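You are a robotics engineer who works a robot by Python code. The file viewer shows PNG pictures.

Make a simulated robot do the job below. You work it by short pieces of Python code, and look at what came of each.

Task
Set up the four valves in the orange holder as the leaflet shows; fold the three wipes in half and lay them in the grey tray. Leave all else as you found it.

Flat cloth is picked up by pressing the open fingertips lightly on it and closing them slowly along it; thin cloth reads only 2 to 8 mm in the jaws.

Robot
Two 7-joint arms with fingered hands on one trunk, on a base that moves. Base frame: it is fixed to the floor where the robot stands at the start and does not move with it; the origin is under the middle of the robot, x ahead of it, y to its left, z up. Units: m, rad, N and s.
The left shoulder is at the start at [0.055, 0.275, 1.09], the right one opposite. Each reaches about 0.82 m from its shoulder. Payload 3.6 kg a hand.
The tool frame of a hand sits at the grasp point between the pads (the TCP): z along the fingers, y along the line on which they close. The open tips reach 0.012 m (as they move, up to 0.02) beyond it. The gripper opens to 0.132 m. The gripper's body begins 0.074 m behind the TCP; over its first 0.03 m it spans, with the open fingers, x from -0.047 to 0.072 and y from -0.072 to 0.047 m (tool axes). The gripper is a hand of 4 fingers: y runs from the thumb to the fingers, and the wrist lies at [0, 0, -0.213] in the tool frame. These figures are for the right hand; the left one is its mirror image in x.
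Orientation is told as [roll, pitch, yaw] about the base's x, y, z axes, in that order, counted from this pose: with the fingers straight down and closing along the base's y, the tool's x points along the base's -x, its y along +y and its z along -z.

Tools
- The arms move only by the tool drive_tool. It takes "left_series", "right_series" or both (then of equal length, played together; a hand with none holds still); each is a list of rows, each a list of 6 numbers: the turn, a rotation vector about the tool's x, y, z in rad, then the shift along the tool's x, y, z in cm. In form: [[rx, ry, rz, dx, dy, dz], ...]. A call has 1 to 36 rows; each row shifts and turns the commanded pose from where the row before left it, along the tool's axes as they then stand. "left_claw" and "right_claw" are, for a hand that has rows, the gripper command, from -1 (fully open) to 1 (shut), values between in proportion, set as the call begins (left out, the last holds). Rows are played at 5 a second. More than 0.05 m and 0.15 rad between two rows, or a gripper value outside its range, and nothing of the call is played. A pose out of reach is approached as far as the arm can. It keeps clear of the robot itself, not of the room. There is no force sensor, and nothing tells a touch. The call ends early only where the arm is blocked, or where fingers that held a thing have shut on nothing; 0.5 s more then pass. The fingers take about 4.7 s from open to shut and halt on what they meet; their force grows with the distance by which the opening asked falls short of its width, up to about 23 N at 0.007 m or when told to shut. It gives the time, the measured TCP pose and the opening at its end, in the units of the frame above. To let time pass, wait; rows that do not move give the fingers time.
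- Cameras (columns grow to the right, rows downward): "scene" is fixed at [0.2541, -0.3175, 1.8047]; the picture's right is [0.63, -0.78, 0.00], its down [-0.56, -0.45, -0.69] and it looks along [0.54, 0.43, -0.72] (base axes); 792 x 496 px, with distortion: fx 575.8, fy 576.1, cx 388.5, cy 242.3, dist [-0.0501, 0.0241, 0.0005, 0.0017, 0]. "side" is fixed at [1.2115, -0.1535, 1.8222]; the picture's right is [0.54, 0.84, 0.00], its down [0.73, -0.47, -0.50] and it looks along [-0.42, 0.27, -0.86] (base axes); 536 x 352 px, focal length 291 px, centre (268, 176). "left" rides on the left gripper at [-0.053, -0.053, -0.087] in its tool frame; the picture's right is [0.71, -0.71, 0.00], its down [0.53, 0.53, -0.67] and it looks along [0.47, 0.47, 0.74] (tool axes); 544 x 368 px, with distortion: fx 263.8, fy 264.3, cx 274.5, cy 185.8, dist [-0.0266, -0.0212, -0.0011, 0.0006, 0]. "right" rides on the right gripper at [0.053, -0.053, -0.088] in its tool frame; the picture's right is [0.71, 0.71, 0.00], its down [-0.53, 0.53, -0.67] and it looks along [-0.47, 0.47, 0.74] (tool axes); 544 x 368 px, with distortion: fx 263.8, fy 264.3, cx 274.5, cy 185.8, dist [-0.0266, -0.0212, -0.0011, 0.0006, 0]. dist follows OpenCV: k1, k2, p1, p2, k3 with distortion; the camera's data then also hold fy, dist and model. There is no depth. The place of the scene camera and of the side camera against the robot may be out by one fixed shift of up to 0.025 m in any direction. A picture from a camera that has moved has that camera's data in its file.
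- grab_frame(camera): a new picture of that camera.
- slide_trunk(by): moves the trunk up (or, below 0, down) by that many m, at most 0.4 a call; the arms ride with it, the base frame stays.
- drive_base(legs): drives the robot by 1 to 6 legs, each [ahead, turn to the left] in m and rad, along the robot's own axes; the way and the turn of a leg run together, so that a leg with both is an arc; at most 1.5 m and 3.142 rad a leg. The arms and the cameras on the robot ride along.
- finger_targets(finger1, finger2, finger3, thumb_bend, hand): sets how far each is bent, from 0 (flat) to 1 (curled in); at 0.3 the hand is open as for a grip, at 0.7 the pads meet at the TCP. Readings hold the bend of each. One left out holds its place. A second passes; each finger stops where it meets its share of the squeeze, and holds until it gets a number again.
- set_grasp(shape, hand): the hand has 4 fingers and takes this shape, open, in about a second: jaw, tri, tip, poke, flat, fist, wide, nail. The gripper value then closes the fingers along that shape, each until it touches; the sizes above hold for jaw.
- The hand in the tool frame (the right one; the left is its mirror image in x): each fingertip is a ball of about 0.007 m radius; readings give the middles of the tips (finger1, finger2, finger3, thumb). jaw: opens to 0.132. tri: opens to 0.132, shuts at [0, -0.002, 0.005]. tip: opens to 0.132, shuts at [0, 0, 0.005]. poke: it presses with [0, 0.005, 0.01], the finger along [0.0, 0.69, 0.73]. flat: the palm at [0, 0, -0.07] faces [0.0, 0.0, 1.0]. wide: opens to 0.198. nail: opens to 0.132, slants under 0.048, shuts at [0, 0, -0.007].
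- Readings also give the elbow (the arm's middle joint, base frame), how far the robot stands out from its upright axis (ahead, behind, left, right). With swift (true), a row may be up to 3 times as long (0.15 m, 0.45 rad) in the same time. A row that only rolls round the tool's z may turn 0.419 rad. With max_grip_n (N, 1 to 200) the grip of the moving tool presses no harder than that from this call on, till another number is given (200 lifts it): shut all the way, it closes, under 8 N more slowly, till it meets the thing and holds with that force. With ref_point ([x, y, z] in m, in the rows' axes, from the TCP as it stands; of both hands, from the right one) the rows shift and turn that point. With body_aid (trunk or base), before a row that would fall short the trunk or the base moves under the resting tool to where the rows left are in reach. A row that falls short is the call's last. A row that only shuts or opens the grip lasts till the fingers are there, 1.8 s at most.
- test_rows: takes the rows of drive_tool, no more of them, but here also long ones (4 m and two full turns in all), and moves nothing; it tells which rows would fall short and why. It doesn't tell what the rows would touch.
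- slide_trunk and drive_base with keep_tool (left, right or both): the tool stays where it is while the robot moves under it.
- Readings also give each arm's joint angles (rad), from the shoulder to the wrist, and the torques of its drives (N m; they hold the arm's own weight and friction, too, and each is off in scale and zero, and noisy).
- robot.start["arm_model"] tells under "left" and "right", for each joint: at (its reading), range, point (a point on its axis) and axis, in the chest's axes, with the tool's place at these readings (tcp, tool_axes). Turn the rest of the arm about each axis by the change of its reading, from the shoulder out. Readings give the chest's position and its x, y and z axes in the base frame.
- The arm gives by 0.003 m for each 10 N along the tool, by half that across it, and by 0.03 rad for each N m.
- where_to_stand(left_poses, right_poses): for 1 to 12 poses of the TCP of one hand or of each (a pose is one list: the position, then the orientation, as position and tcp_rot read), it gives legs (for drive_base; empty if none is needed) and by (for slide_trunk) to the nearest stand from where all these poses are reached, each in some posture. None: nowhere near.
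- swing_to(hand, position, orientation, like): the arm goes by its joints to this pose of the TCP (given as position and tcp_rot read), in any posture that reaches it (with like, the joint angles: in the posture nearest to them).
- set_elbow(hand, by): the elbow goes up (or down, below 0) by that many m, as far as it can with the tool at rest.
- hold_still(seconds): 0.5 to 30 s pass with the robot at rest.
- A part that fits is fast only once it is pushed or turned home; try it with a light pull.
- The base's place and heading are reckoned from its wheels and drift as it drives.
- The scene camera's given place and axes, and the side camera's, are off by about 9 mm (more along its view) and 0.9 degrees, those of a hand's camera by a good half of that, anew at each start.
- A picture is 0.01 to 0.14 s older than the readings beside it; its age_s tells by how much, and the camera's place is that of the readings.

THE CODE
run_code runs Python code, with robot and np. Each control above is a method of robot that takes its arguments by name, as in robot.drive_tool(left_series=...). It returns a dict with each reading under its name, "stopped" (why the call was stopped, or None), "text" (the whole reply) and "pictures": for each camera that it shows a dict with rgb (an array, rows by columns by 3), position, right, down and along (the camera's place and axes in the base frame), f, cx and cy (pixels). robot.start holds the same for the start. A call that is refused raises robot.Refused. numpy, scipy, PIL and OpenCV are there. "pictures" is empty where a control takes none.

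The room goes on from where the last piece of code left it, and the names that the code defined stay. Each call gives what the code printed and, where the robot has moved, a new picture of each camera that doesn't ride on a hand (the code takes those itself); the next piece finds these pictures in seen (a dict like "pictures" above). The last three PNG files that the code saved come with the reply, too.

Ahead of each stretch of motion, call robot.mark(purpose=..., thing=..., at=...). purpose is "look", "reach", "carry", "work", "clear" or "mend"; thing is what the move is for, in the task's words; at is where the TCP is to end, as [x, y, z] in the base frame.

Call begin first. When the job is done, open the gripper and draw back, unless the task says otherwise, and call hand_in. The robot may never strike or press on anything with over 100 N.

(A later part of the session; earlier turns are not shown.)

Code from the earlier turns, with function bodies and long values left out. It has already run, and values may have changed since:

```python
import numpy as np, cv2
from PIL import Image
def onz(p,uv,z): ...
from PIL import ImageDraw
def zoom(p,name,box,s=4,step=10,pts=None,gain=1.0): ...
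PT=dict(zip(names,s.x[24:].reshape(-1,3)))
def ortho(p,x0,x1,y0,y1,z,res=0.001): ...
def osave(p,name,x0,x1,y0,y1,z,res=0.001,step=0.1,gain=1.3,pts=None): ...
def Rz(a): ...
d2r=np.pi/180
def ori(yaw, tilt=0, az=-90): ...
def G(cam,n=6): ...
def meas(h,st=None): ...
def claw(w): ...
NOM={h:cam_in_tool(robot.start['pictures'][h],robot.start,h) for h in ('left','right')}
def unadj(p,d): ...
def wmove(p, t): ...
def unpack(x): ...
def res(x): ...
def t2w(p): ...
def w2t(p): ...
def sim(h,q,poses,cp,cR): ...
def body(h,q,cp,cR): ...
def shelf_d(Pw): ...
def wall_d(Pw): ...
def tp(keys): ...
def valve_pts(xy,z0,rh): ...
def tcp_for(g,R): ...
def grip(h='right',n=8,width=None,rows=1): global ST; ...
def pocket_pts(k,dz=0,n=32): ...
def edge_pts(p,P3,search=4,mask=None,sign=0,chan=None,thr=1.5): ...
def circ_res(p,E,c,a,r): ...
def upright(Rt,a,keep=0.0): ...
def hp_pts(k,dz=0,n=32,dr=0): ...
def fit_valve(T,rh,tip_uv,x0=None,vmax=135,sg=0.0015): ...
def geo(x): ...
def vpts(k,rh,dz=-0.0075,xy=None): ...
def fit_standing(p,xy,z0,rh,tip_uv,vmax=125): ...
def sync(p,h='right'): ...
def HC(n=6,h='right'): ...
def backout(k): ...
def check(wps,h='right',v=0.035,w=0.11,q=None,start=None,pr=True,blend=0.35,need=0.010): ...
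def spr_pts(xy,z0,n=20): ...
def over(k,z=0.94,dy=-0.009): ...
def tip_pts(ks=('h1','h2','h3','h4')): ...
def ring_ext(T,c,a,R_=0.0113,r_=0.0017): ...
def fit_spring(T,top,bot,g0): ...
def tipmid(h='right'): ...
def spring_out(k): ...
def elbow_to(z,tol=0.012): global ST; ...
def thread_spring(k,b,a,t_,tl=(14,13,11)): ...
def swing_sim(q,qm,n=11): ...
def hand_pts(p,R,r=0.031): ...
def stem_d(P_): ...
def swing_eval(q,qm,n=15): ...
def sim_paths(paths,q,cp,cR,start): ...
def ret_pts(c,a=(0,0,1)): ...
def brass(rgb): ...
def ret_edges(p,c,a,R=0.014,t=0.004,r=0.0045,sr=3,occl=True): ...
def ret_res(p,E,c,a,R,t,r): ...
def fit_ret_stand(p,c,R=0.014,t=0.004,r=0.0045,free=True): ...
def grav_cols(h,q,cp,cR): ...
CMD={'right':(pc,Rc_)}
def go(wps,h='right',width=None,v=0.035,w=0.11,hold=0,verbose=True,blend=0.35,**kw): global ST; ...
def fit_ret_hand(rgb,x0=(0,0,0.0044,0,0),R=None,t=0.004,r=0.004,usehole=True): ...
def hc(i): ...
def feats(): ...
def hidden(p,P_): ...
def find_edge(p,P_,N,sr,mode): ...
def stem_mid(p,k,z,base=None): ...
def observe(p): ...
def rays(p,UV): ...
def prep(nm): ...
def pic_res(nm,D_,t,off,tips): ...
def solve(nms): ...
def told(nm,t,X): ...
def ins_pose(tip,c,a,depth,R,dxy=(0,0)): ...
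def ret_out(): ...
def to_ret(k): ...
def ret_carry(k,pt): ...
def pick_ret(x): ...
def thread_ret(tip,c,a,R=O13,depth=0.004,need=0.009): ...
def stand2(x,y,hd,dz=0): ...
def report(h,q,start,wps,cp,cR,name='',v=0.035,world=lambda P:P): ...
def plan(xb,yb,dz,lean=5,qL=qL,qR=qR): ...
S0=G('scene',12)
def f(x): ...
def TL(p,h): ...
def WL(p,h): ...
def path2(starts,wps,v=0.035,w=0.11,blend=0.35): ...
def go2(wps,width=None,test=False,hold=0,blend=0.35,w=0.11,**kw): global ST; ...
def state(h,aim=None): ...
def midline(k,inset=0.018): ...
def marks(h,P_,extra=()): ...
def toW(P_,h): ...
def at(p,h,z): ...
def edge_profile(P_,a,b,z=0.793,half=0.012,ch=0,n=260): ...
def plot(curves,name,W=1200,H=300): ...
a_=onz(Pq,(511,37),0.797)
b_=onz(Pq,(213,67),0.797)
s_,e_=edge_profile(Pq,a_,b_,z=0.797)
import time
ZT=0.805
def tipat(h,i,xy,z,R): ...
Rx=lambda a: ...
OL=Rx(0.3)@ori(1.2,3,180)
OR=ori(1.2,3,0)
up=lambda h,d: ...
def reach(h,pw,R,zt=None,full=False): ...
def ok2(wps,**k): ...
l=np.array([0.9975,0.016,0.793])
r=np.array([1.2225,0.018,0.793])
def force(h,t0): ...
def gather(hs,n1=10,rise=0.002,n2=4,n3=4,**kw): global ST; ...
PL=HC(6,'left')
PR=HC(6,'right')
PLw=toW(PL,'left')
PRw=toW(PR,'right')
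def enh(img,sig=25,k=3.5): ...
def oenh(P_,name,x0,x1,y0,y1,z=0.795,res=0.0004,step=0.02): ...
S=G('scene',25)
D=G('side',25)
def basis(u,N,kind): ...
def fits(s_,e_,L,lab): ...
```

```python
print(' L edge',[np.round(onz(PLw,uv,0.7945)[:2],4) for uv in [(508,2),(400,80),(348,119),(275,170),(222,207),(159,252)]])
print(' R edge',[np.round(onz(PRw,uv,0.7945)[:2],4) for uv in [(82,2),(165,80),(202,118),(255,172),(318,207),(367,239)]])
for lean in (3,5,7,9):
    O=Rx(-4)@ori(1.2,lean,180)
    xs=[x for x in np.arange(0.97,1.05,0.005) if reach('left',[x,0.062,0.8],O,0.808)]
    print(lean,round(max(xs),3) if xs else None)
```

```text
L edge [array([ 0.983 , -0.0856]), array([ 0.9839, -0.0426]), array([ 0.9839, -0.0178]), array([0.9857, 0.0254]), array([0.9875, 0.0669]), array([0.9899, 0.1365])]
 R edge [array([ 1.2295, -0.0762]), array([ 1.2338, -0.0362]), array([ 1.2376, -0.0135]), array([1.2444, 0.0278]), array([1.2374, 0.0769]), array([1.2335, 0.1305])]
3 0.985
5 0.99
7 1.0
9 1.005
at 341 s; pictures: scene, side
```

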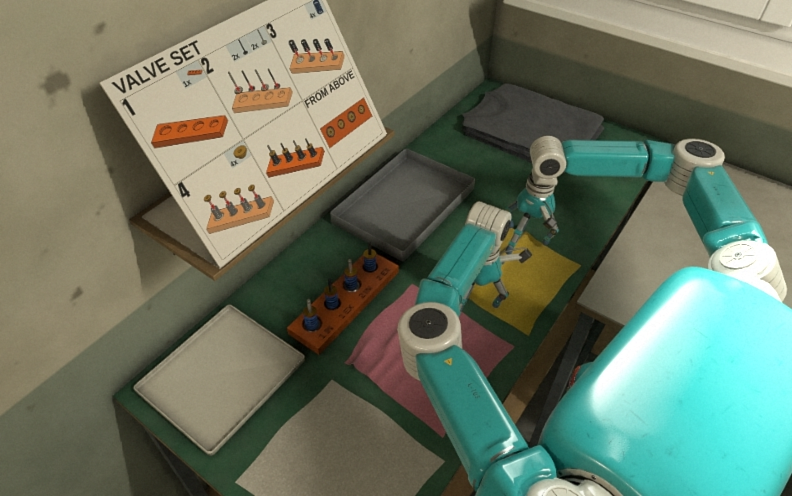

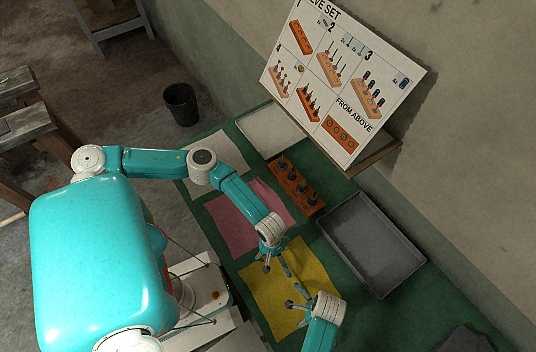

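```python
ST=robot.finger_targets(finger2=0.65,thumb_bend=0.47,finger3=0.0,hand='left'); print(ST['left_bend'],ST['left_fingertips'])
ST=robot.finger_targets(finger2=0.65,thumb_bend=0.47,hand='right'); print(ST['right_bend'],ST['right_fingertips'])
print(ST['left_fingertips'])
OL2=Rx(-4)@ori(1.2+7,8,180); OR2=Rx(-4)@ori(1.2-7,3,0)
fl,fr=(1.001,0.068),(1.223,0.061)
for h,f,O in (('left',fl,OL2),('right',fr,OR2)):
    p_,R_=tipat(h,1,f,ZT-0.002,O); print(h,p_,[np.round(p_+R_@np.array(x),4) for x in ST[h+'_fingertips']])
wp=[({'left':tipat('left',1,fl,ZT+0.012,OL2),'right':tipat('right',1,fr,ZT+0.012,OR2)},0.015),({'left':tipat('left',1,fl,ZT-0.002,OL2),'right':tipat('right',1,fr,ZT-0.002,OR2)},0.004)]
print(ok2(wp))
```

```text
[0.05, 0.62, 0.02, 0.47] [[-0.096, -0.0003, -0.0092], [0.0001, 0.0182, 0.0063], [0.0983, -0.0001, -0.0105], [-0.0009, -0.0439, 0.0051]]
[0.05, 0.64, 0.05, 0.47] [[0.0963, 0.0002, -0.0104], [-0.0001, 0.0158, 0.0065], [-0.0965, 0.0003, -0.0097], [0.0001, -0.0445, 0.005]]
[[-0.096, -0.0003, -0.0092], [-0.0002, 0.0154, 0.0043], [0.0983, -0.0001, -0.0105], [-0.0009, -0.0439, 0.0051]]
left [0.9715 0.0503 0.8086] [array([1.0643, 0.0652, 0.8299]), array([0.9701, 0.0652, 0.803 ]), array([0.8737, 0.036 , 0.8064]), array([0.9793, 0.0068, 0.8076])]
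right [1.1938 0.0422 0.8107] [array([1.0987, 0.0532, 0.8253]), array([1.1951, 0.0574, 0.803 ]), array([1.2902, 0.0331, 0.816 ]), array([ 1.1889, -0.0023,  0.809 ])]
True
at 344 s; pictures: scene, side
```

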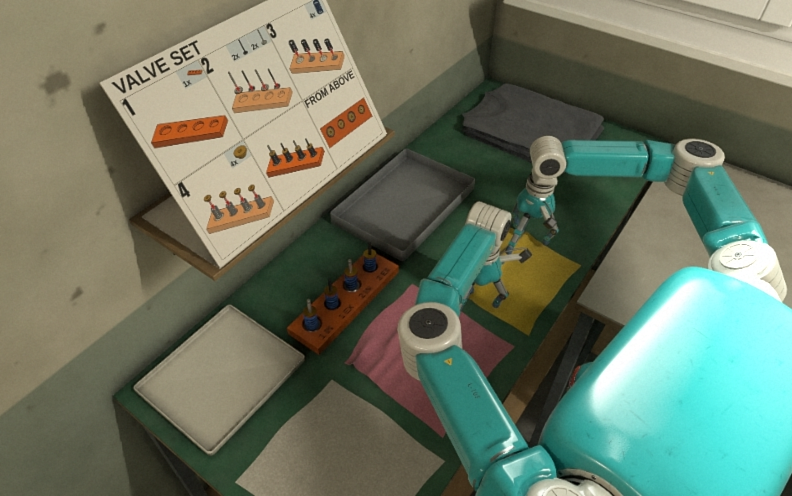

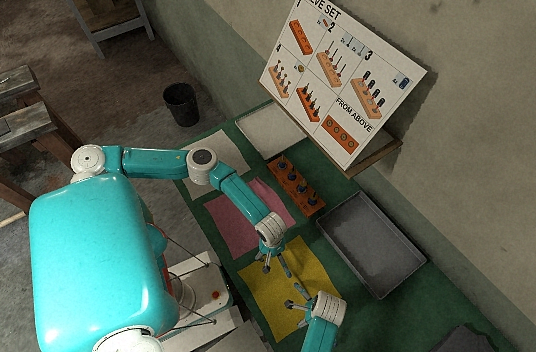

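```python
for lean in (6,7,8):
    OL2=Rx(-4.5)@ori(1.2+7,lean,180)
    wp=[({'left':tipat('left',1,fl,ZT+0.012,OL2),'right':tipat('right',1,fr,ZT+0.012,OR2)},0.015),({'left':tipat('left',1,fl,ZT-0.0017,OL2),'right':tipat('right',1,fr,ZT-0.0017,OR2)},0.004)]
    if ok2(wp): break
print(lean)
OL3=Rx(-4.5)@ori(1.2+7,4,180)
robot.mark(purpose='work',thing='yellow wipe',at=[float(x) for x in tipat('right',1,(1.223,0.011),ZT,OR2)[0]])
go2(wp)
go2([({'left':tipat('left',1,(1.000,0.013),ZT-0.0017,OL3),'right':tipat('right',1,(1.223,0.011),ZT-0.0017,OR2)},0.008)])
time.sleep(0.5)
PL=HC(4,'left');PR=HC(4,'right');D=G('side',6);PLw=toW(PL,'left');PRw=toW(PR,'right')
zoom(PL,'a.png',(0,0,544,368),s=2,gain=1.3)
zoom(PR,'b.png',(0,0,544,368),s=2,gain=1.3)
osave(D,'c.png',0.9,1.35,-0.2,0.25,0.795,res=0.0005,step=0.05,gain=1.6,pts=[PT['y'+c] for c in 'ABCD'])
```

```text
left hand would fall short: row 5, 7 (row 5: the arm would meet the robot's body; short by 0.004 m and 0.017 rad; the last pose is in reach with the trunk moved by -0.05 m; with body_aid the robot looks for a place from which the rows are in reach)
left fingertips at the last pose, as now bent (base frame): [[1.065, 0.064, 0.827], [0.97, 0.064, 0.803], [0.874, 0.035, 0.811], [0.979, 0.005, 0.808]]
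right fingertips at the last pose, as now bent (base frame): [[1.099, 0.054, 0.825], [1.195, 0.059, 0.803], [1.29, 0.034, 0.816], [1.189, -0.002, 0.809]]
7
9 rows; t 346.1 None
  left err mm [ 0.1 -0.   2.3] pos [0.9716 0.0503 0.8113] w 0.0913 tips y [ 0.0144 -0.0439] z [-0.0092  0.0043 -0.0105  0.0051] tau [12.87, 2.27, 3.69, 2.15, -0.01, 0.43] q [ 1.57 -0.05 -1.18  0.73 -1.66  1.45 -1.82]
  right err mm [-0.4  1.6 -0.3] pos [1.1934 0.0438 0.8107] w 0.0922 tips y [ 0.0149 -0.0445] z [-0.0104  0.0048 -0.0097  0.005 ] tau [10.99, 5.91, 4.57, 0.99, 0.17, -0.13] q [ 1.14  1.08 -1.03  1.5   1.54 -1.57  0.61]
10 rows; t 348.4 None
  left err mm [0.5 0.3 2.9] pos [ 0.9724 -0.0033  0.8118] w 0.0913 tips y [ 0.0148 -0.0439] z [-0.0092  0.0046 -0.0105  0.0051] tau [12.14, 1.23, 3.63, 2.3, 0.22, 0.75] q [ 1.56 -0.01 -1.22  1.   -1.68  1.5  -1.59]
  right err mm [-0.3  3.8  2.6] pos [ 1.1931 -0.0032  0.8118] w 0.0922 tips y [ 0.0178 -0.0445] z [-0.0104  0.0063 -0.0097  0.005 ] tau [6.54, 6.05, 2.01, 1.8, 0.61, -0.92] q [ 1.06  1.21 -1.    1.74  1.54 -1.53  0.71]
at 348 s; pictures: scene, side, a.png, b.png, c.png
```

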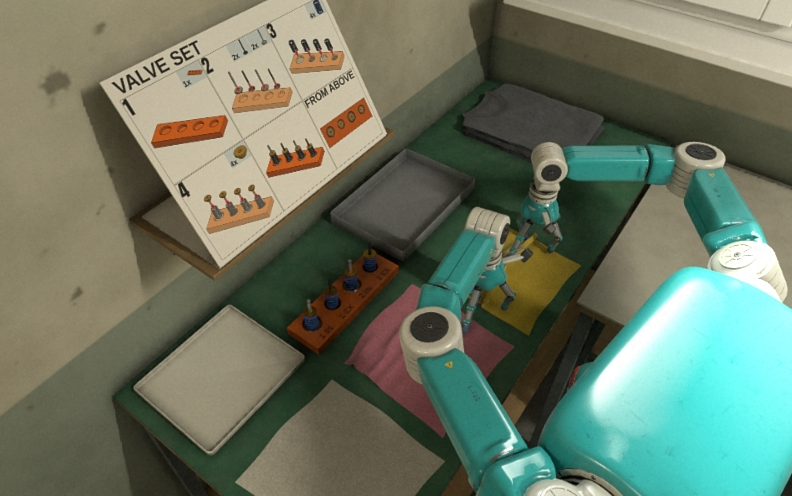

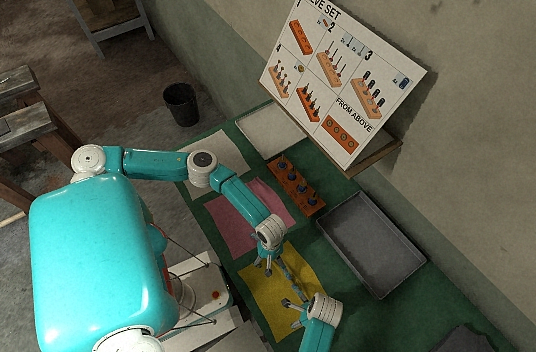

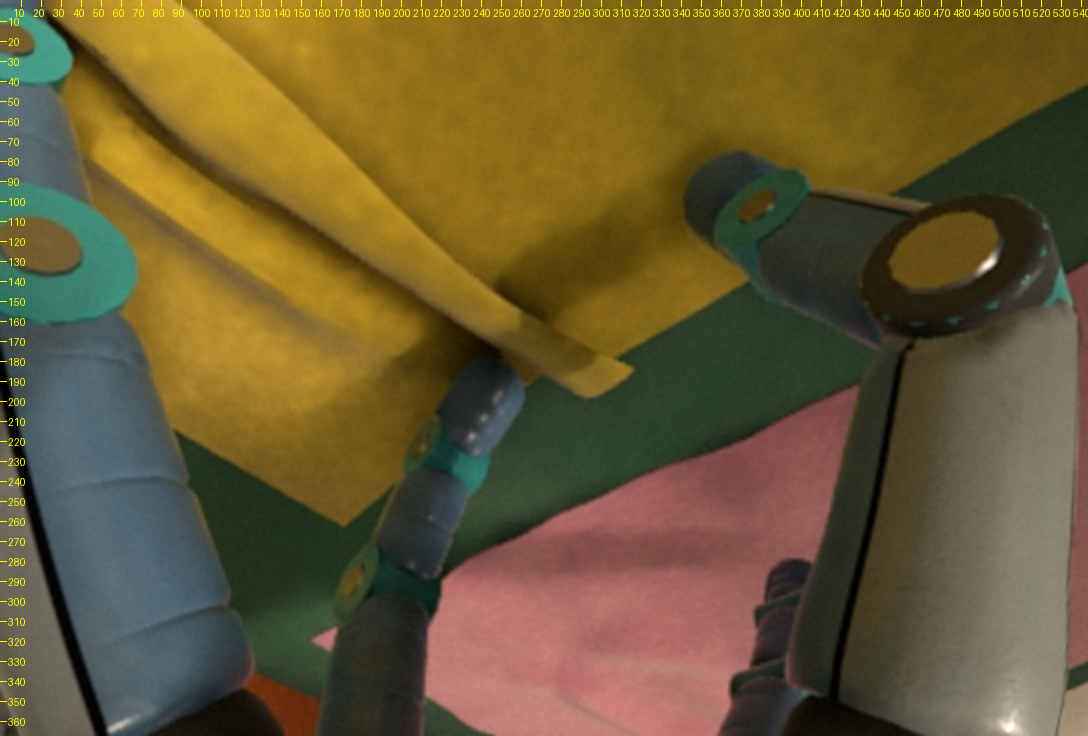

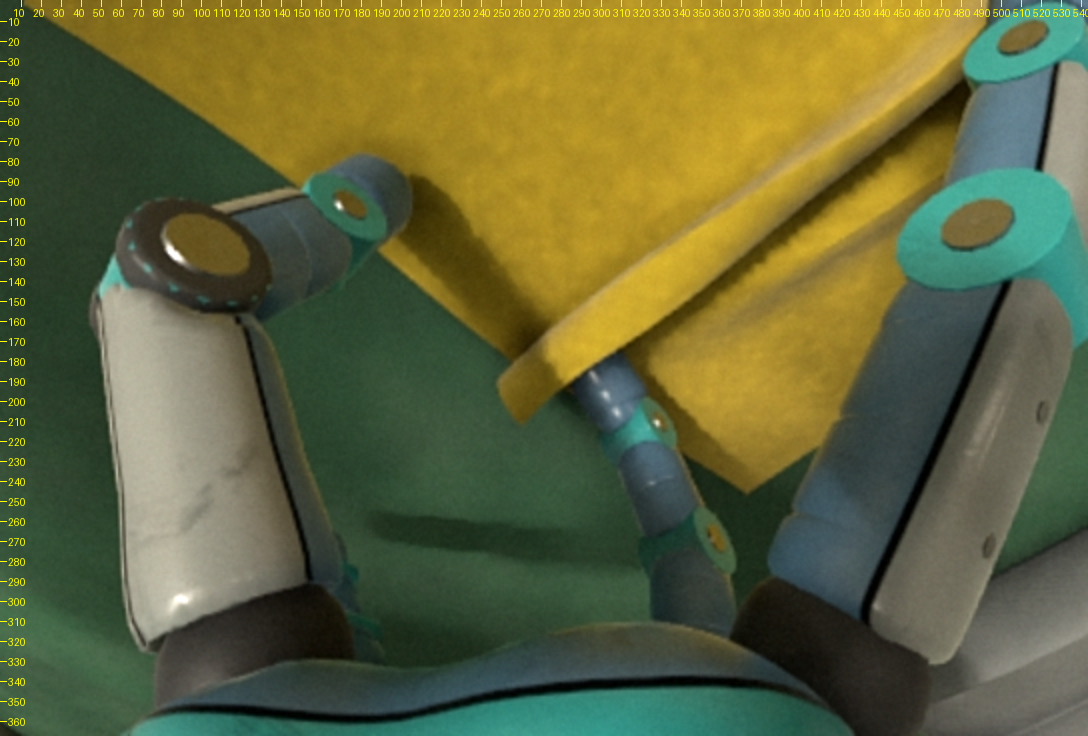

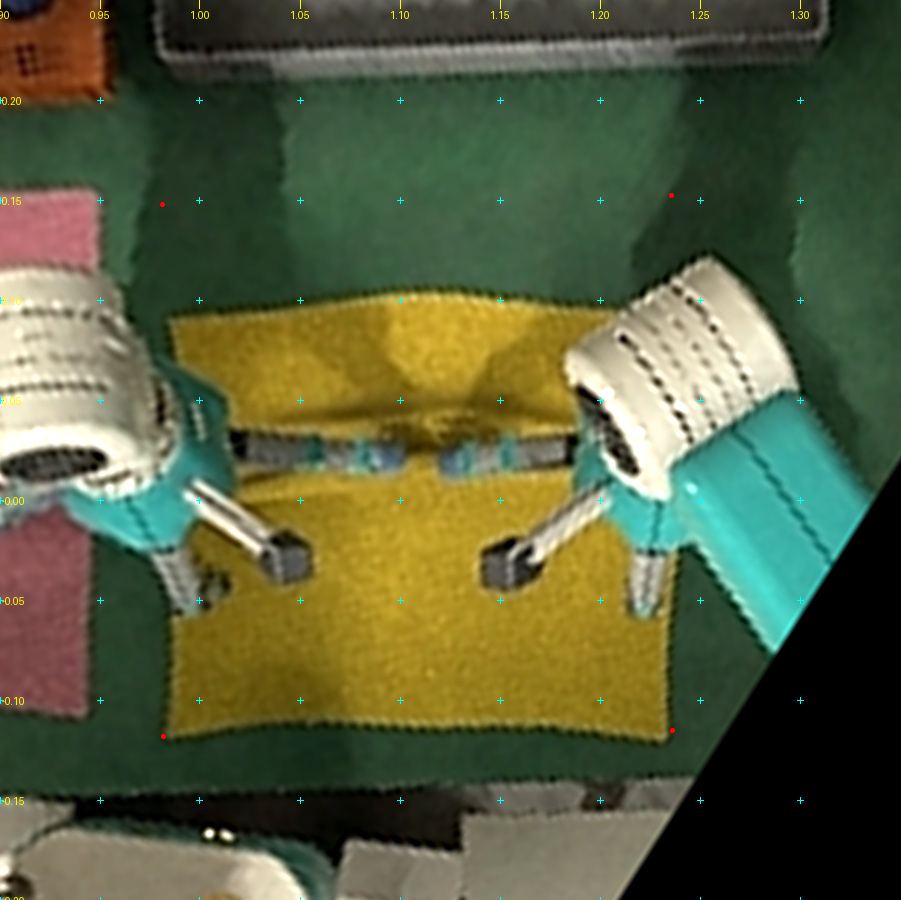

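```python
ZTH={'left':0.806,'right':0.805}
OL4=Rx(1.2)@ori(1.2+7,4,180); OR4=Rx(1.2)@ori(1.2-7,3,0)
def rock(h,R,dz=-0.001,dy=0.0):
    p0,R0=meas(h); ft=np.array(ST[h+'_fingertips']); f2=p0+R0@ft[1]
    p=f2-R@ft[1]+[0,dy,0]; p[2]=ZTH[h]+dz-(R@ft[3])[2]; return p,R
wp=[({'left':rock('left',OL4),'right':rock('right',OR4)},0.003)]
assert ok2(wp,w=0.04)
go2(wp,w=0.04)
for h in ('left','right'):
    ST=robot.finger_targets(finger2=0.74,thumb_bend=0.74,hand=h); print(ST['stopped'],ST['clock'],ST[h+'_bend']); state(h)
time.sleep(1.0)
PL=HC(4,'left');PR=HC(4,'right');D=G('side',6)
zoom(PL,'a.png',(0,0,544,368),s=2,gain=1.3)
zoom(PR,'b.png',(0,0,544,368),s=2,gain=1.3)
osave(D,'c.png',0.9,1.35,-0.2,0.25,0.795,res=0.0005,step=0.05,gain=1.6,pts=[PT['y'+c] for c in 'ABCD'])
print(robot.test_rows(left_series=[[0]*6],right_series=[[0]*6])['text'])
```

```text
4 rows; t 350.2 None
  left err mm [ 0.6 -1.   0.6] pos [ 0.973  -0.0048  0.8111] w 0.0915 tips y [ 0.0148 -0.0449] z [-0.0092  0.0046 -0.0105  0.0044] tau [13.08, 2.33, 5.79, 0.28, -0.44, 0.14] q [ 1.57  0.01 -1.26  1.1  -1.74  1.47 -1.5 ]
  right err mm [-0.2  1.4  0.6] pos [ 1.1927 -0.0022  0.8103] w 0.0925 tips y [ 0.0152 -0.0445] z [-0.0104  0.0046 -0.0097  0.005 ] tau [9.23, 5.32, 4.09, 1.54, 0.01, 0.23] q [ 1.03  1.24 -0.99  1.8   1.5  -1.46  0.74]
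None 351.4 [0.05, 0.74, 0.02, 0.68]
  left err mm [ 1.6 -2.9  1.6] pos [ 0.974  -0.0066  0.8121] w 0.0828 tips y [ 0.0019 -0.0122] z [-0.0092  0.0008 -0.0105  0.0072] tau [12.33, 4.02, 3.98, 0.14, -1.21, 0.49] q [ 1.57  0.01 -1.25  1.1  -1.74  1.47 -1.51]
None 352.7 [0.05, 0.74, 0.05, 0.65]
  right err mm [-1.  -0.8  3.2] pos [ 1.1919 -0.0044  0.8129] w 0.0851 tips y [ 0.001  -0.0192] z [-0.0104  0.0019 -0.0097  0.0073] tau [8.71, 5.64, 3.56, -0.18, -0.85, 0.56] q [ 1.03  1.24 -0.99  1.8   1.51 -1.48  0.74]
every row is in reach
left fingertips at the last pose, as now bent (base frame): [[1.067, 0.008, 0.826], [0.972, 0.0, 0.809], [0.875, -0.019, 0.814], [0.974, -0.014, 0.804]]
right fingertips at the last pose, as now bent (base frame): [[1.098, 0.007, 0.824], [1.193, 0.0, 0.807], [1.289, -0.012, 0.814], [1.192, -0.012, 0.803]]
at 353 s; pictures: scene, side, a.png, b.png, c.png
```

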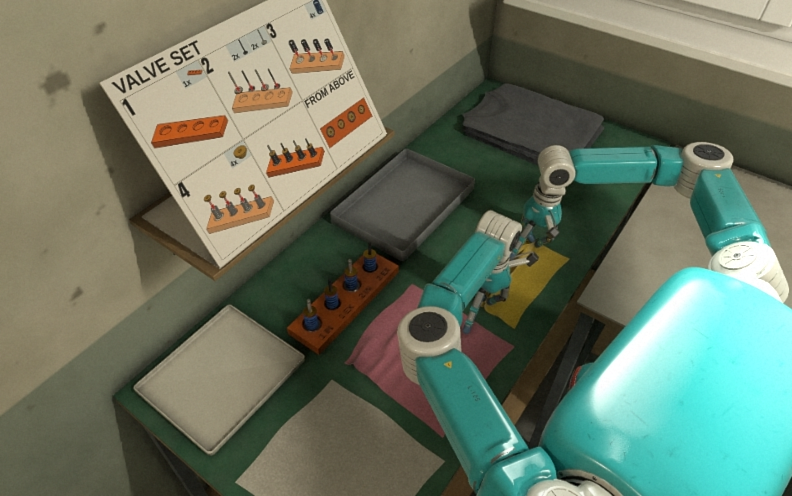

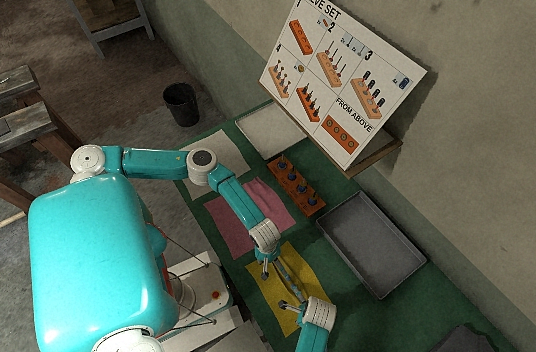

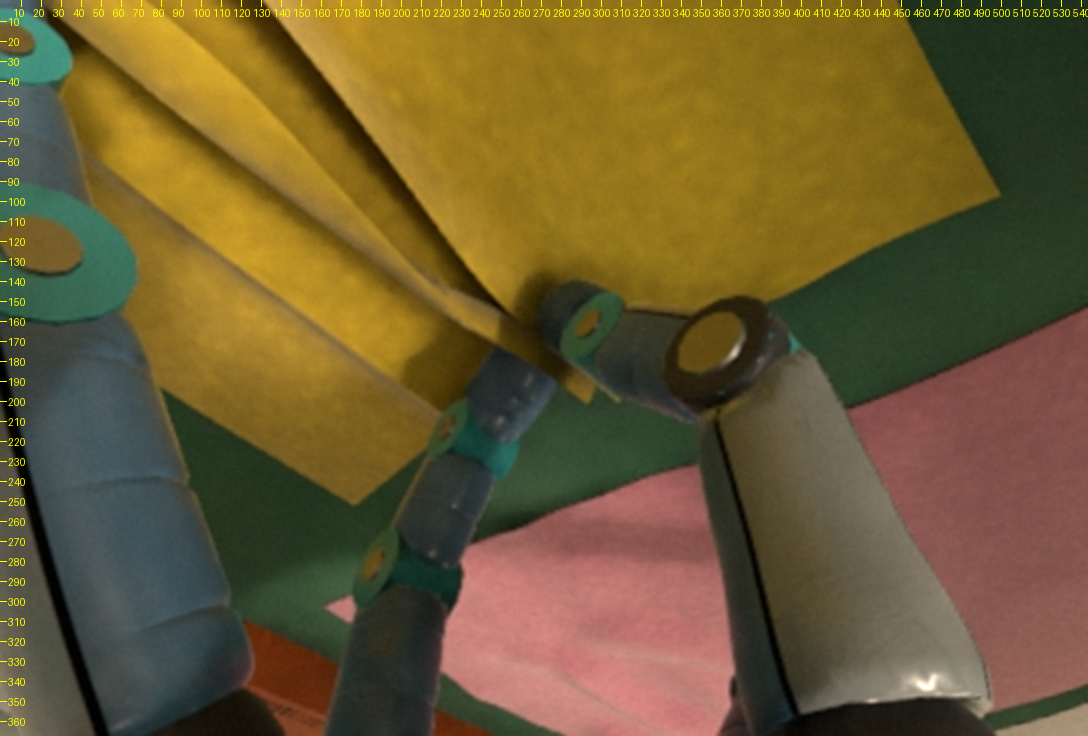

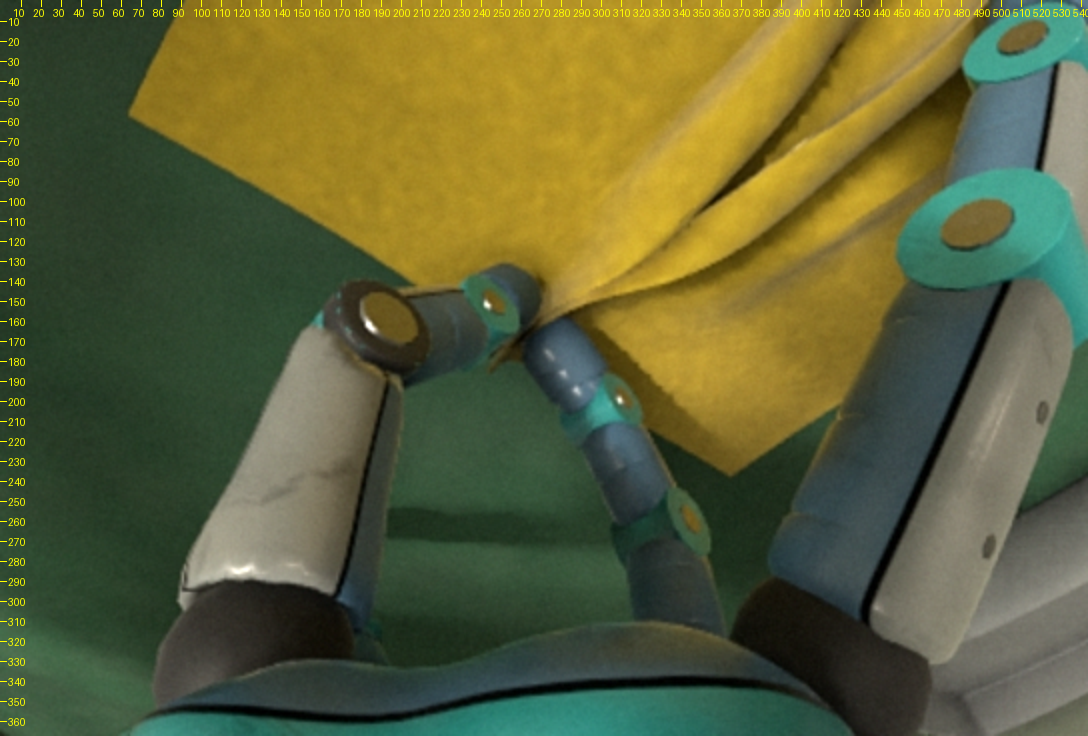

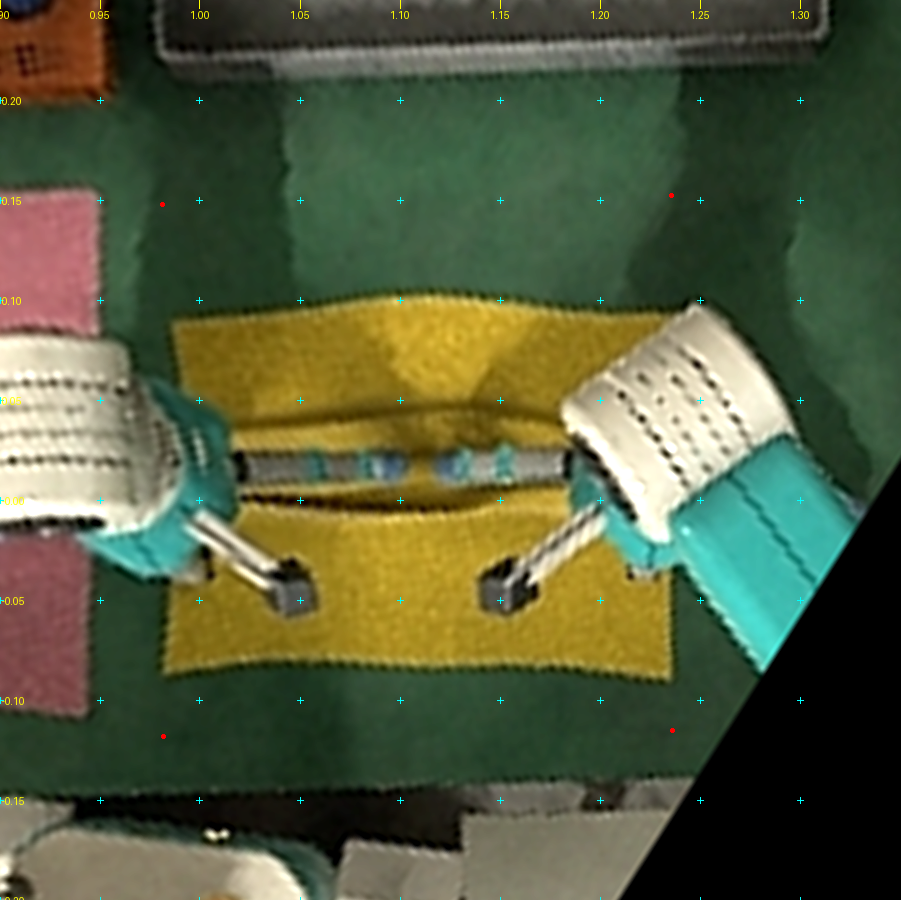

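```python
pl=CMD['left'][0]+[0.001,0,0.032];pr=CMD['right'][0]+[-0.001,0,0.032]
robot.mark(purpose='work',thing='yellow wipe',at=[float(x) for x in pr])
go2([({'left':(pl,OL4),'right':(pr,OR4)},0.007)])
time.sleep(0.5)
PL=HC(4,'left');PR=HC(4,'right');D=G('side',6)
zoom(PL,'a.png',(0,0,544,368),s=2,gain=1.3)
zoom(PR,'b.png',(0,0,544,368),s=2,gain=1.3)
osave(D,'c.png',0.9,1.35,-0.2,0.25,0.795,res=0.0005,step=0.05,gain=1.6,pts=[PT['y'+c] for c in 'ABCD'])
```

```text
7 rows; t 355.1 None
  left err mm [ 0.6 -1.2 -0.6] pos [ 0.974  -0.005   0.8419] w 0.0821 tips y [ 0.0052 -0.0081] z [-0.0092  0.0031 -0.0105  0.0059] tau [14.83, 3.68, 5.61, 1.01, -0.32, 0.22] q [ 1.62  0.03 -1.22  1.12 -1.71  1.52 -1.49]
  right err mm [-0.3  1.5 -0.4] pos [ 1.1916 -0.0021  0.8413] w 0.0833 tips y [ 0.0036 -0.0101] z [-0.0104  0.0016 -0.0097  0.0063] tau [9.97, 6.66, 5.25, 1.25, 0.15, 0.03] q [ 1.07  1.26 -0.96  1.82  1.54 -1.52  0.75]
at 355 s; pictures: scene, side, a.png, b.png, c.png
```

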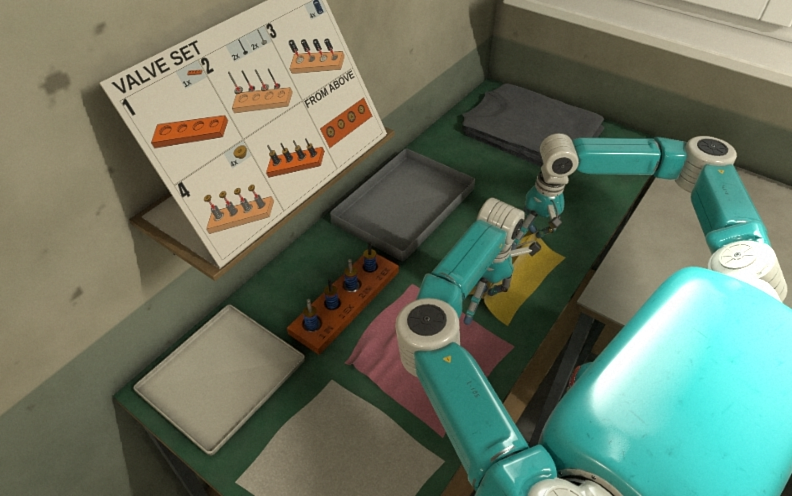

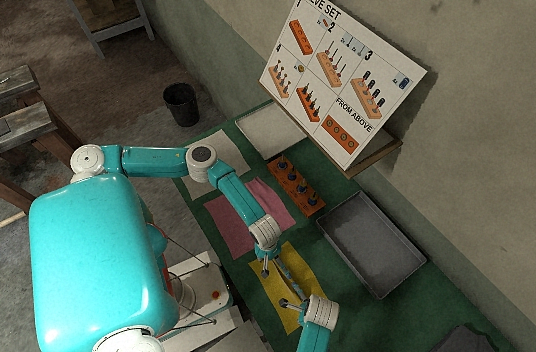

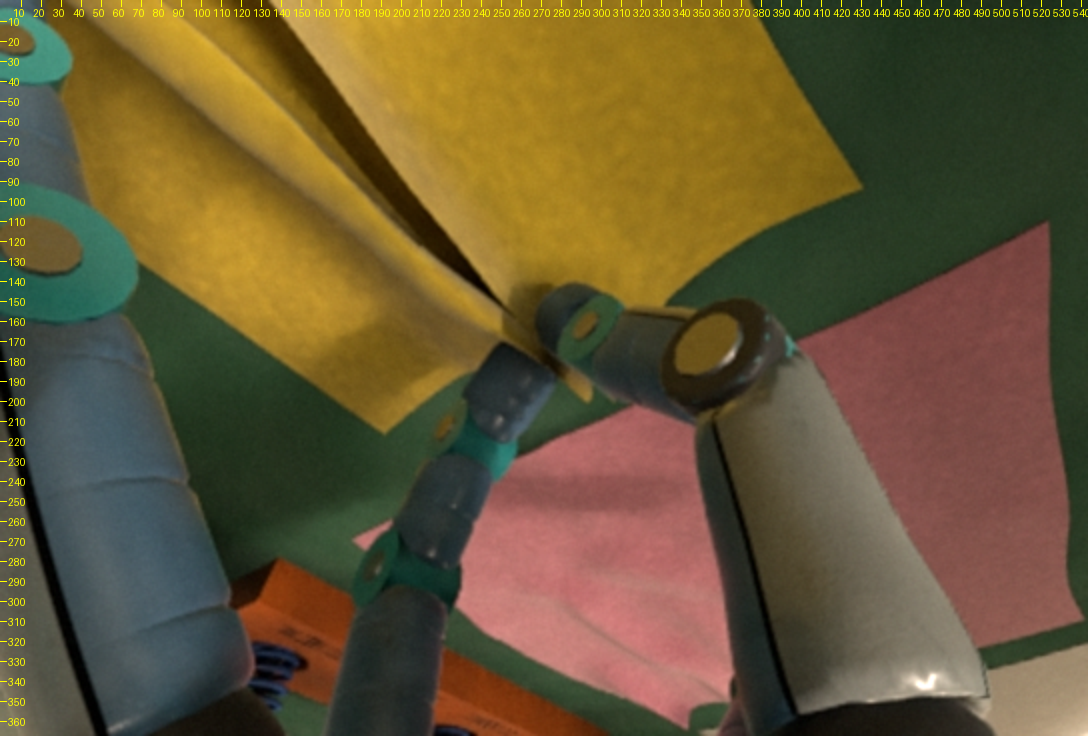

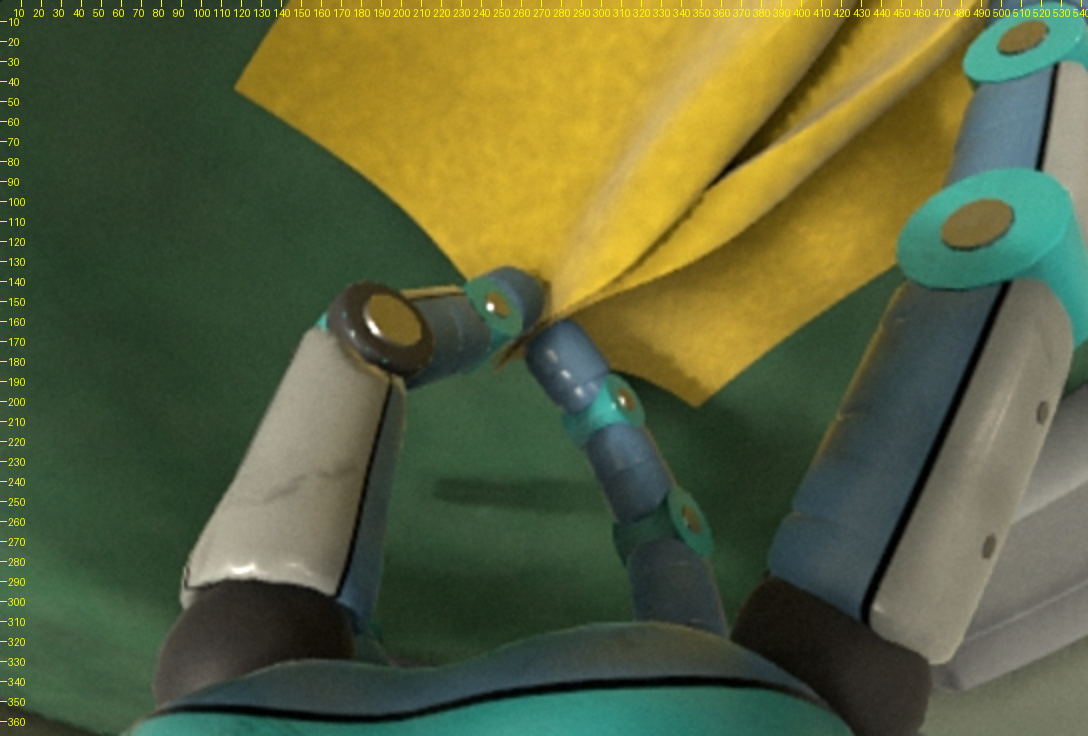

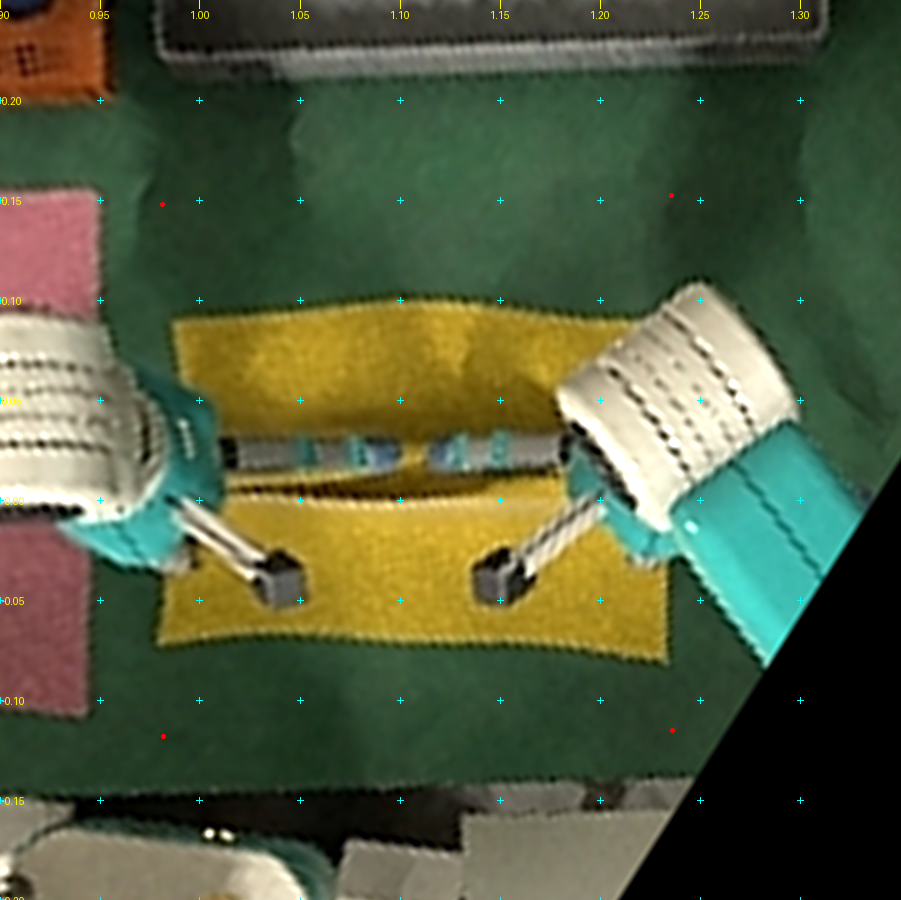

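```python
def fingers(h,p,R):
    out={}
    for i,nm in enumerate(('inner','far','outer','thumb')):
        t=np.array(ST[h+'_fingertips'][i]); d=np.array([[1,0,0],[0,1,0],[-1,0,0],[0,-1,0]][i],float)
        if h=='left': d[0]*=-1
        rt=t@d
        if rt<0.05: J=[(rt,t[2],0.008),(rt+0.013,t[2]-0.014,0.0095),(0.5*(rt+0.07),-0.036,0.011),(0.038,-0.075,0.012)]
        else: J=[(rt,t[2],0.008),(rt-0.004,t[2]-0.019,0.0095),(rt-0.02,t[2]-0.04,0.011),(0.038,-0.075,0.012)]
        J=np.array(J); s_=np.linspace(0,3,19); JJ=np.array([np.interp(s_,range(4),J[:,k]) for k in range(3)]).T
        out[nm]=(p+(JJ[:,:1]*d+JJ[:,1:2]*np.array([0,0,1.]))@R.T,JJ[:,2])
    c=NOM[h][0]; out['cam']=(np.array([p+R@(c*[1.12,1.12,1.1])]),np.array([0.022]))
    return out
def wall_gap(F,y0=0.2157,y1=0.2235,top=0.834):
    res={}
    for k,(P_,r_) in F.items():
        dy=np.maximum(np.maximum(y0-P_[:,1],P_[:,1]-y1),0); dz=np.maximum(P_[:,2]-top,0); g=np.hypot(dy,dz)-r_; i=g.argmin()
        res[k]=(round(float(g[i]),4),round(float(np.degrees(np.arctan2(dz[i],dy[i]))),0),round(float((P_[:,2]-r_).min()),3))
    return res
for yaw,tilt,lean in ((42,13,0),(42,16,8),(55,14,4),(65,14,6)):
    R_=Rx(tilt)@Rz(yaw*d2r)@ori(0,lean,0)
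    print(yaw,tilt,lean,'reach',[ (y,reach('right',[1.146,y,0.8],R_,0.82)) for y in (0.25,0.26)])
    for y in (0.26,0.25,0.24,0.232):
        print('   ',y,wall_gap(fingers('right',np.array([1.146,y,0.819]),R_)))
```

```text
42 13 0 reach [(0.25, True), (0.26, False)]
    0.26 {'inner': (0.0119, 20.0, 0.807), 'far': (0.0315, 0.0, 0.81), 'outer': (0.0657, 55.0, 0.835), 'thumb': (-0.0029, 42.0, 0.803), 'cam': (0.0621, 45.0, 0.872)}
    0.25 {'inner': (0.0214, 21.0, 0.807), 'far': (0.0215, 0.0, 0.81), 'outer': (0.0605, 62.0, 0.835), 'thumb': (-0.0092, 90.0, 0.803), 'cam': (0.0694, 41.0, 0.872)}
    0.24 {'inner': (0.0309, 16.0, 0.807), 'far': (0.0115, 0.0, 0.81), 'outer': (0.0555, 59.0, 0.835), 'thumb': (-0.0097, 0.0, 0.803), 'cam': (0.0772, 37.0, 0.872)}
    0.232 {'inner': (0.0385, 18.0, 0.807), 'far': (0.0035, 0.0, 0.81), 'outer': (0.0515, 60.0, 0.835), 'thumb': (-0.0092, 0.0, 0.803), 'cam': (0.0837, 34.0, 0.872)}
42 16 8 reach [(0.25, False), (0.26, False)]
    0.26 {'inner': (0.0143, 0.0, 0.816), 'far': (0.0314, 0.0, 0.81), 'outer': (0.0652, 51.0, 0.825), 'thumb': (-0.0024, 29.0, 0.803), 'cam': (0.0629, 49.0, 0.876)}
    0.25 {'inner': (0.0243, 0.0, 0.816), 'far': (0.0214, 0.0, 0.81), 'outer': (0.0594, 52.0, 0.825), 'thumb': (-0.0102, 0.0, 0.803), 'cam': (0.0699, 44.0, 0.876)}
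    0.24 {'inner': (0.0342, 22.0, 0.816), 'far': (0.0114, 0.0, 0.81), 'outer': (0.0536, 54.0, 0.825), 'thumb': (-0.01, 0.0, 0.803), 'cam': (0.0773, 40.0, 0.876)}
    0.232 {'inner': (0.0417, 23.0, 0.816), 'far': (0.0034, 0.0, 0.81), 'outer': (0.0489, 54.0, 0.825), 'thumb': (-0.0092, 0.0, 0.803), 'cam': (0.0836, 37.0, 0.876)}
55 14 4 reach [(0.25, False), (0.26, False)]
    0.26 {'inner': (0.0238, 23.0, 0.809), 'far': (0.0308, 0.0, 0.81), 'outer': (0.071, 50.0, 0.833), 'thumb': (0.0034, 27.0, 0.803), 'cam': (0.0618, 49.0, 0.875)}
    0.25 {'inner': (0.0326, 42.0, 0.809), 'far': (0.0208, 0.0, 0.81), 'outer': (0.0649, 56.0, 0.833), 'thumb': (-0.005, 23.0, 0.803), 'cam': (0.0687, 44.0, 0.875)}
    0.24 {'inner': (0.0399, 42.0, 0.809), 'far': (0.0108, 0.0, 0.81), 'outer': (0.0598, 62.0, 0.833), 'thumb': (-0.01, 0.0, 0.803), 'cam': (0.0761, 40.0, 0.875)}
    0.232 {'inner': (0.0456, 43.0, 0.809), 'far': (0.0028, 0.0, 0.81), 'outer': (0.0561, 63.0, 0.833), 'thumb': (-0.0095, 0.0, 0.803), 'cam': (0.0824, 37.0, 0.875)}
65 14 6 reach [(0.25, False), (0.26, False)]
    0.26 {'inner': (0.0295, 49.0, 0.81), 'far': (0.0302, 0.0, 0.81), 'outer': (0.0751, 47.0, 0.832), 'thumb': (0.0095, 23.0, 0.804), 'cam': (0.0603, 54.0, 0.879)}
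    0.25 {'inner': (0.0362, 48.0, 0.81), 'far': (0.0202, 0.0, 0.81), 'outer': (0.0686, 52.0, 0.832), 'thumb': (0.0006, 18.0, 0.804), 'cam': (0.0666, 49.0, 0.879)}
    0.24 {'inner': (0.0428, 48.0, 0.81), 'far': (0.0102, 0.0, 0.81), 'outer': (0.0628, 58.0, 0.832), 'thumb': (-0.0078, 0.0, 0.804), 'cam': (0.0734, 44.0, 0.879)}
    0.232 {'inner': (0.0481, 49.0, 0.81), 'far': (0.0022, 0.0, 0.81), 'outer': (0.0589, 64.0, 0.832), 'thumb': (-0.01, 0.0, 0.804), 'cam': (0.0793, 41.0, 0.879)}
at 355 s; pictures: scene, side
```

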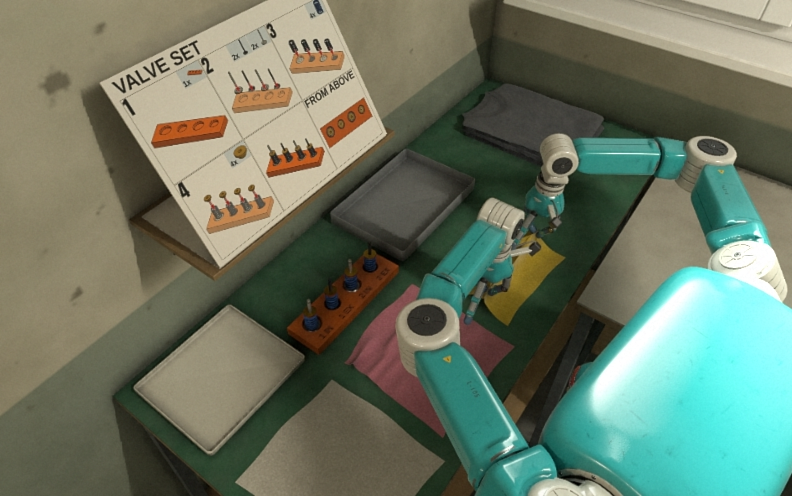

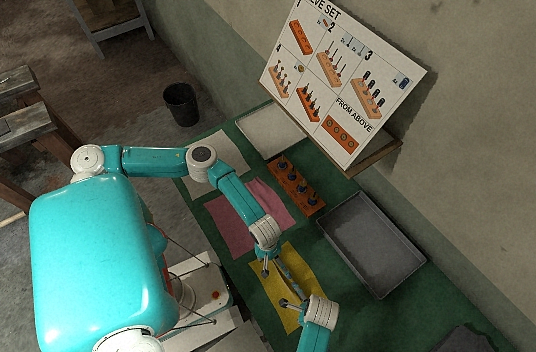

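```python
Sx=G('scene',6); Dx=G('side',6)
zoom(Sx,'a.png',(200,60,792,496),s=2,step=50)
zoom(Dx,'b.png',(100,0,536,352),s=3,step=50)
osave(Dx,'c.png',0.35,1.5,-0.3,0.55,0.80,res=0.001,step=0.1)
for h in ('left','right'): state(h)
print(ST['text'][:1500])
```

```text
left err mm [ 0.6 -1.2 -0.6] pos [ 0.974  -0.005   0.8419] w 0.0821 tips y [ 0.0052 -0.0081] z [-0.0092  0.0031 -0.0105  0.0059] tau [14.83, 3.68, 5.61, 1.01, -0.32, 0.22] q [ 1.62  0.03 -1.22  1.12 -1.71  1.52 -1.49]
  right err mm [-0.4  1.4 -0.3] pos [ 1.1915 -0.0023  0.8414] w 0.0833 tips y [ 0.0036 -0.0101] z [-0.0104  0.0016 -0.0097  0.0063] tau [9.97, 6.66, 5.25, 1.25, 0.15, 0.03] q [ 1.07  1.26 -0.96  1.82  1.54 -1.52  0.75]
clock: 355.1
left_position: [0.974, -0.0052, 0.842]
left_tcp_rot: [0.011, -0.071, 0.143]
left_grip_width: 0.0821
left_shape: fingers
left_bend: [0.05, 0.72, 0.02, 0.69]
left_fingertips: [[-0.096, -0.0003, -0.0092], [-0.0005, 0.0052, 0.0031], [0.0983, -0.0001, -0.0105], [-0.0001, -0.0081, 0.0059]]
left_joint angles: [1.616, 0.026, -1.222, 1.117, -1.709, 1.515, -1.491]
left_joint torques: [14.83, 3.68, 5.61, 1.01, -0.32, 0.22, -0.1]
left_elbow: [0.673, -0.058, 1.0559]
right_position: [1.1916, -0.0021, 0.8413]
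right_tcp_rot: [0.016, 0.052, -0.1]
right_grip_width: 0.0833
right_shape: fingers
right_bend: [0.05, 0.73, 0.05, 0.69]
right_fingertips: [[0.0963, 0.0002, -0.0104], [0.0, 0.0036, 0.0016], [-0.0965, 0.0003, -0.0097], [0.0002, -0.0101, 0.0063]]
right_joint angles: [1.07, 1.265, -0.955, 1.824, 1.543, -1.517, 0.752]
right_joint torques: [9.97, 6.66, 5.25, 1.25, 0.15, 0.03, 0.1]
right_elbow: [1.3541, -0.254, 1.0589]
left joints allow a turn about the tool's z of: [1.396, -4.538]
right joints allow a turn about the tool's z of: [2.269, -3.665]
trunk travel left (down, up): [-0.344, 0.332]
robot x, y, heading: [0.7936, -0.4204, 1.453]
stands out: [0.51, 0.26, 0.36, 0.6]
chest position: [0.7969, -0.4064, 1.0666]
chest axes: [[0.1187, 0.9907, -0.0671], [-0.9929, 0.1189, 0.0], [0.008, 0.0666, 0.9977]]
at 355 s; pictures: a.png, b.png, c.png
```

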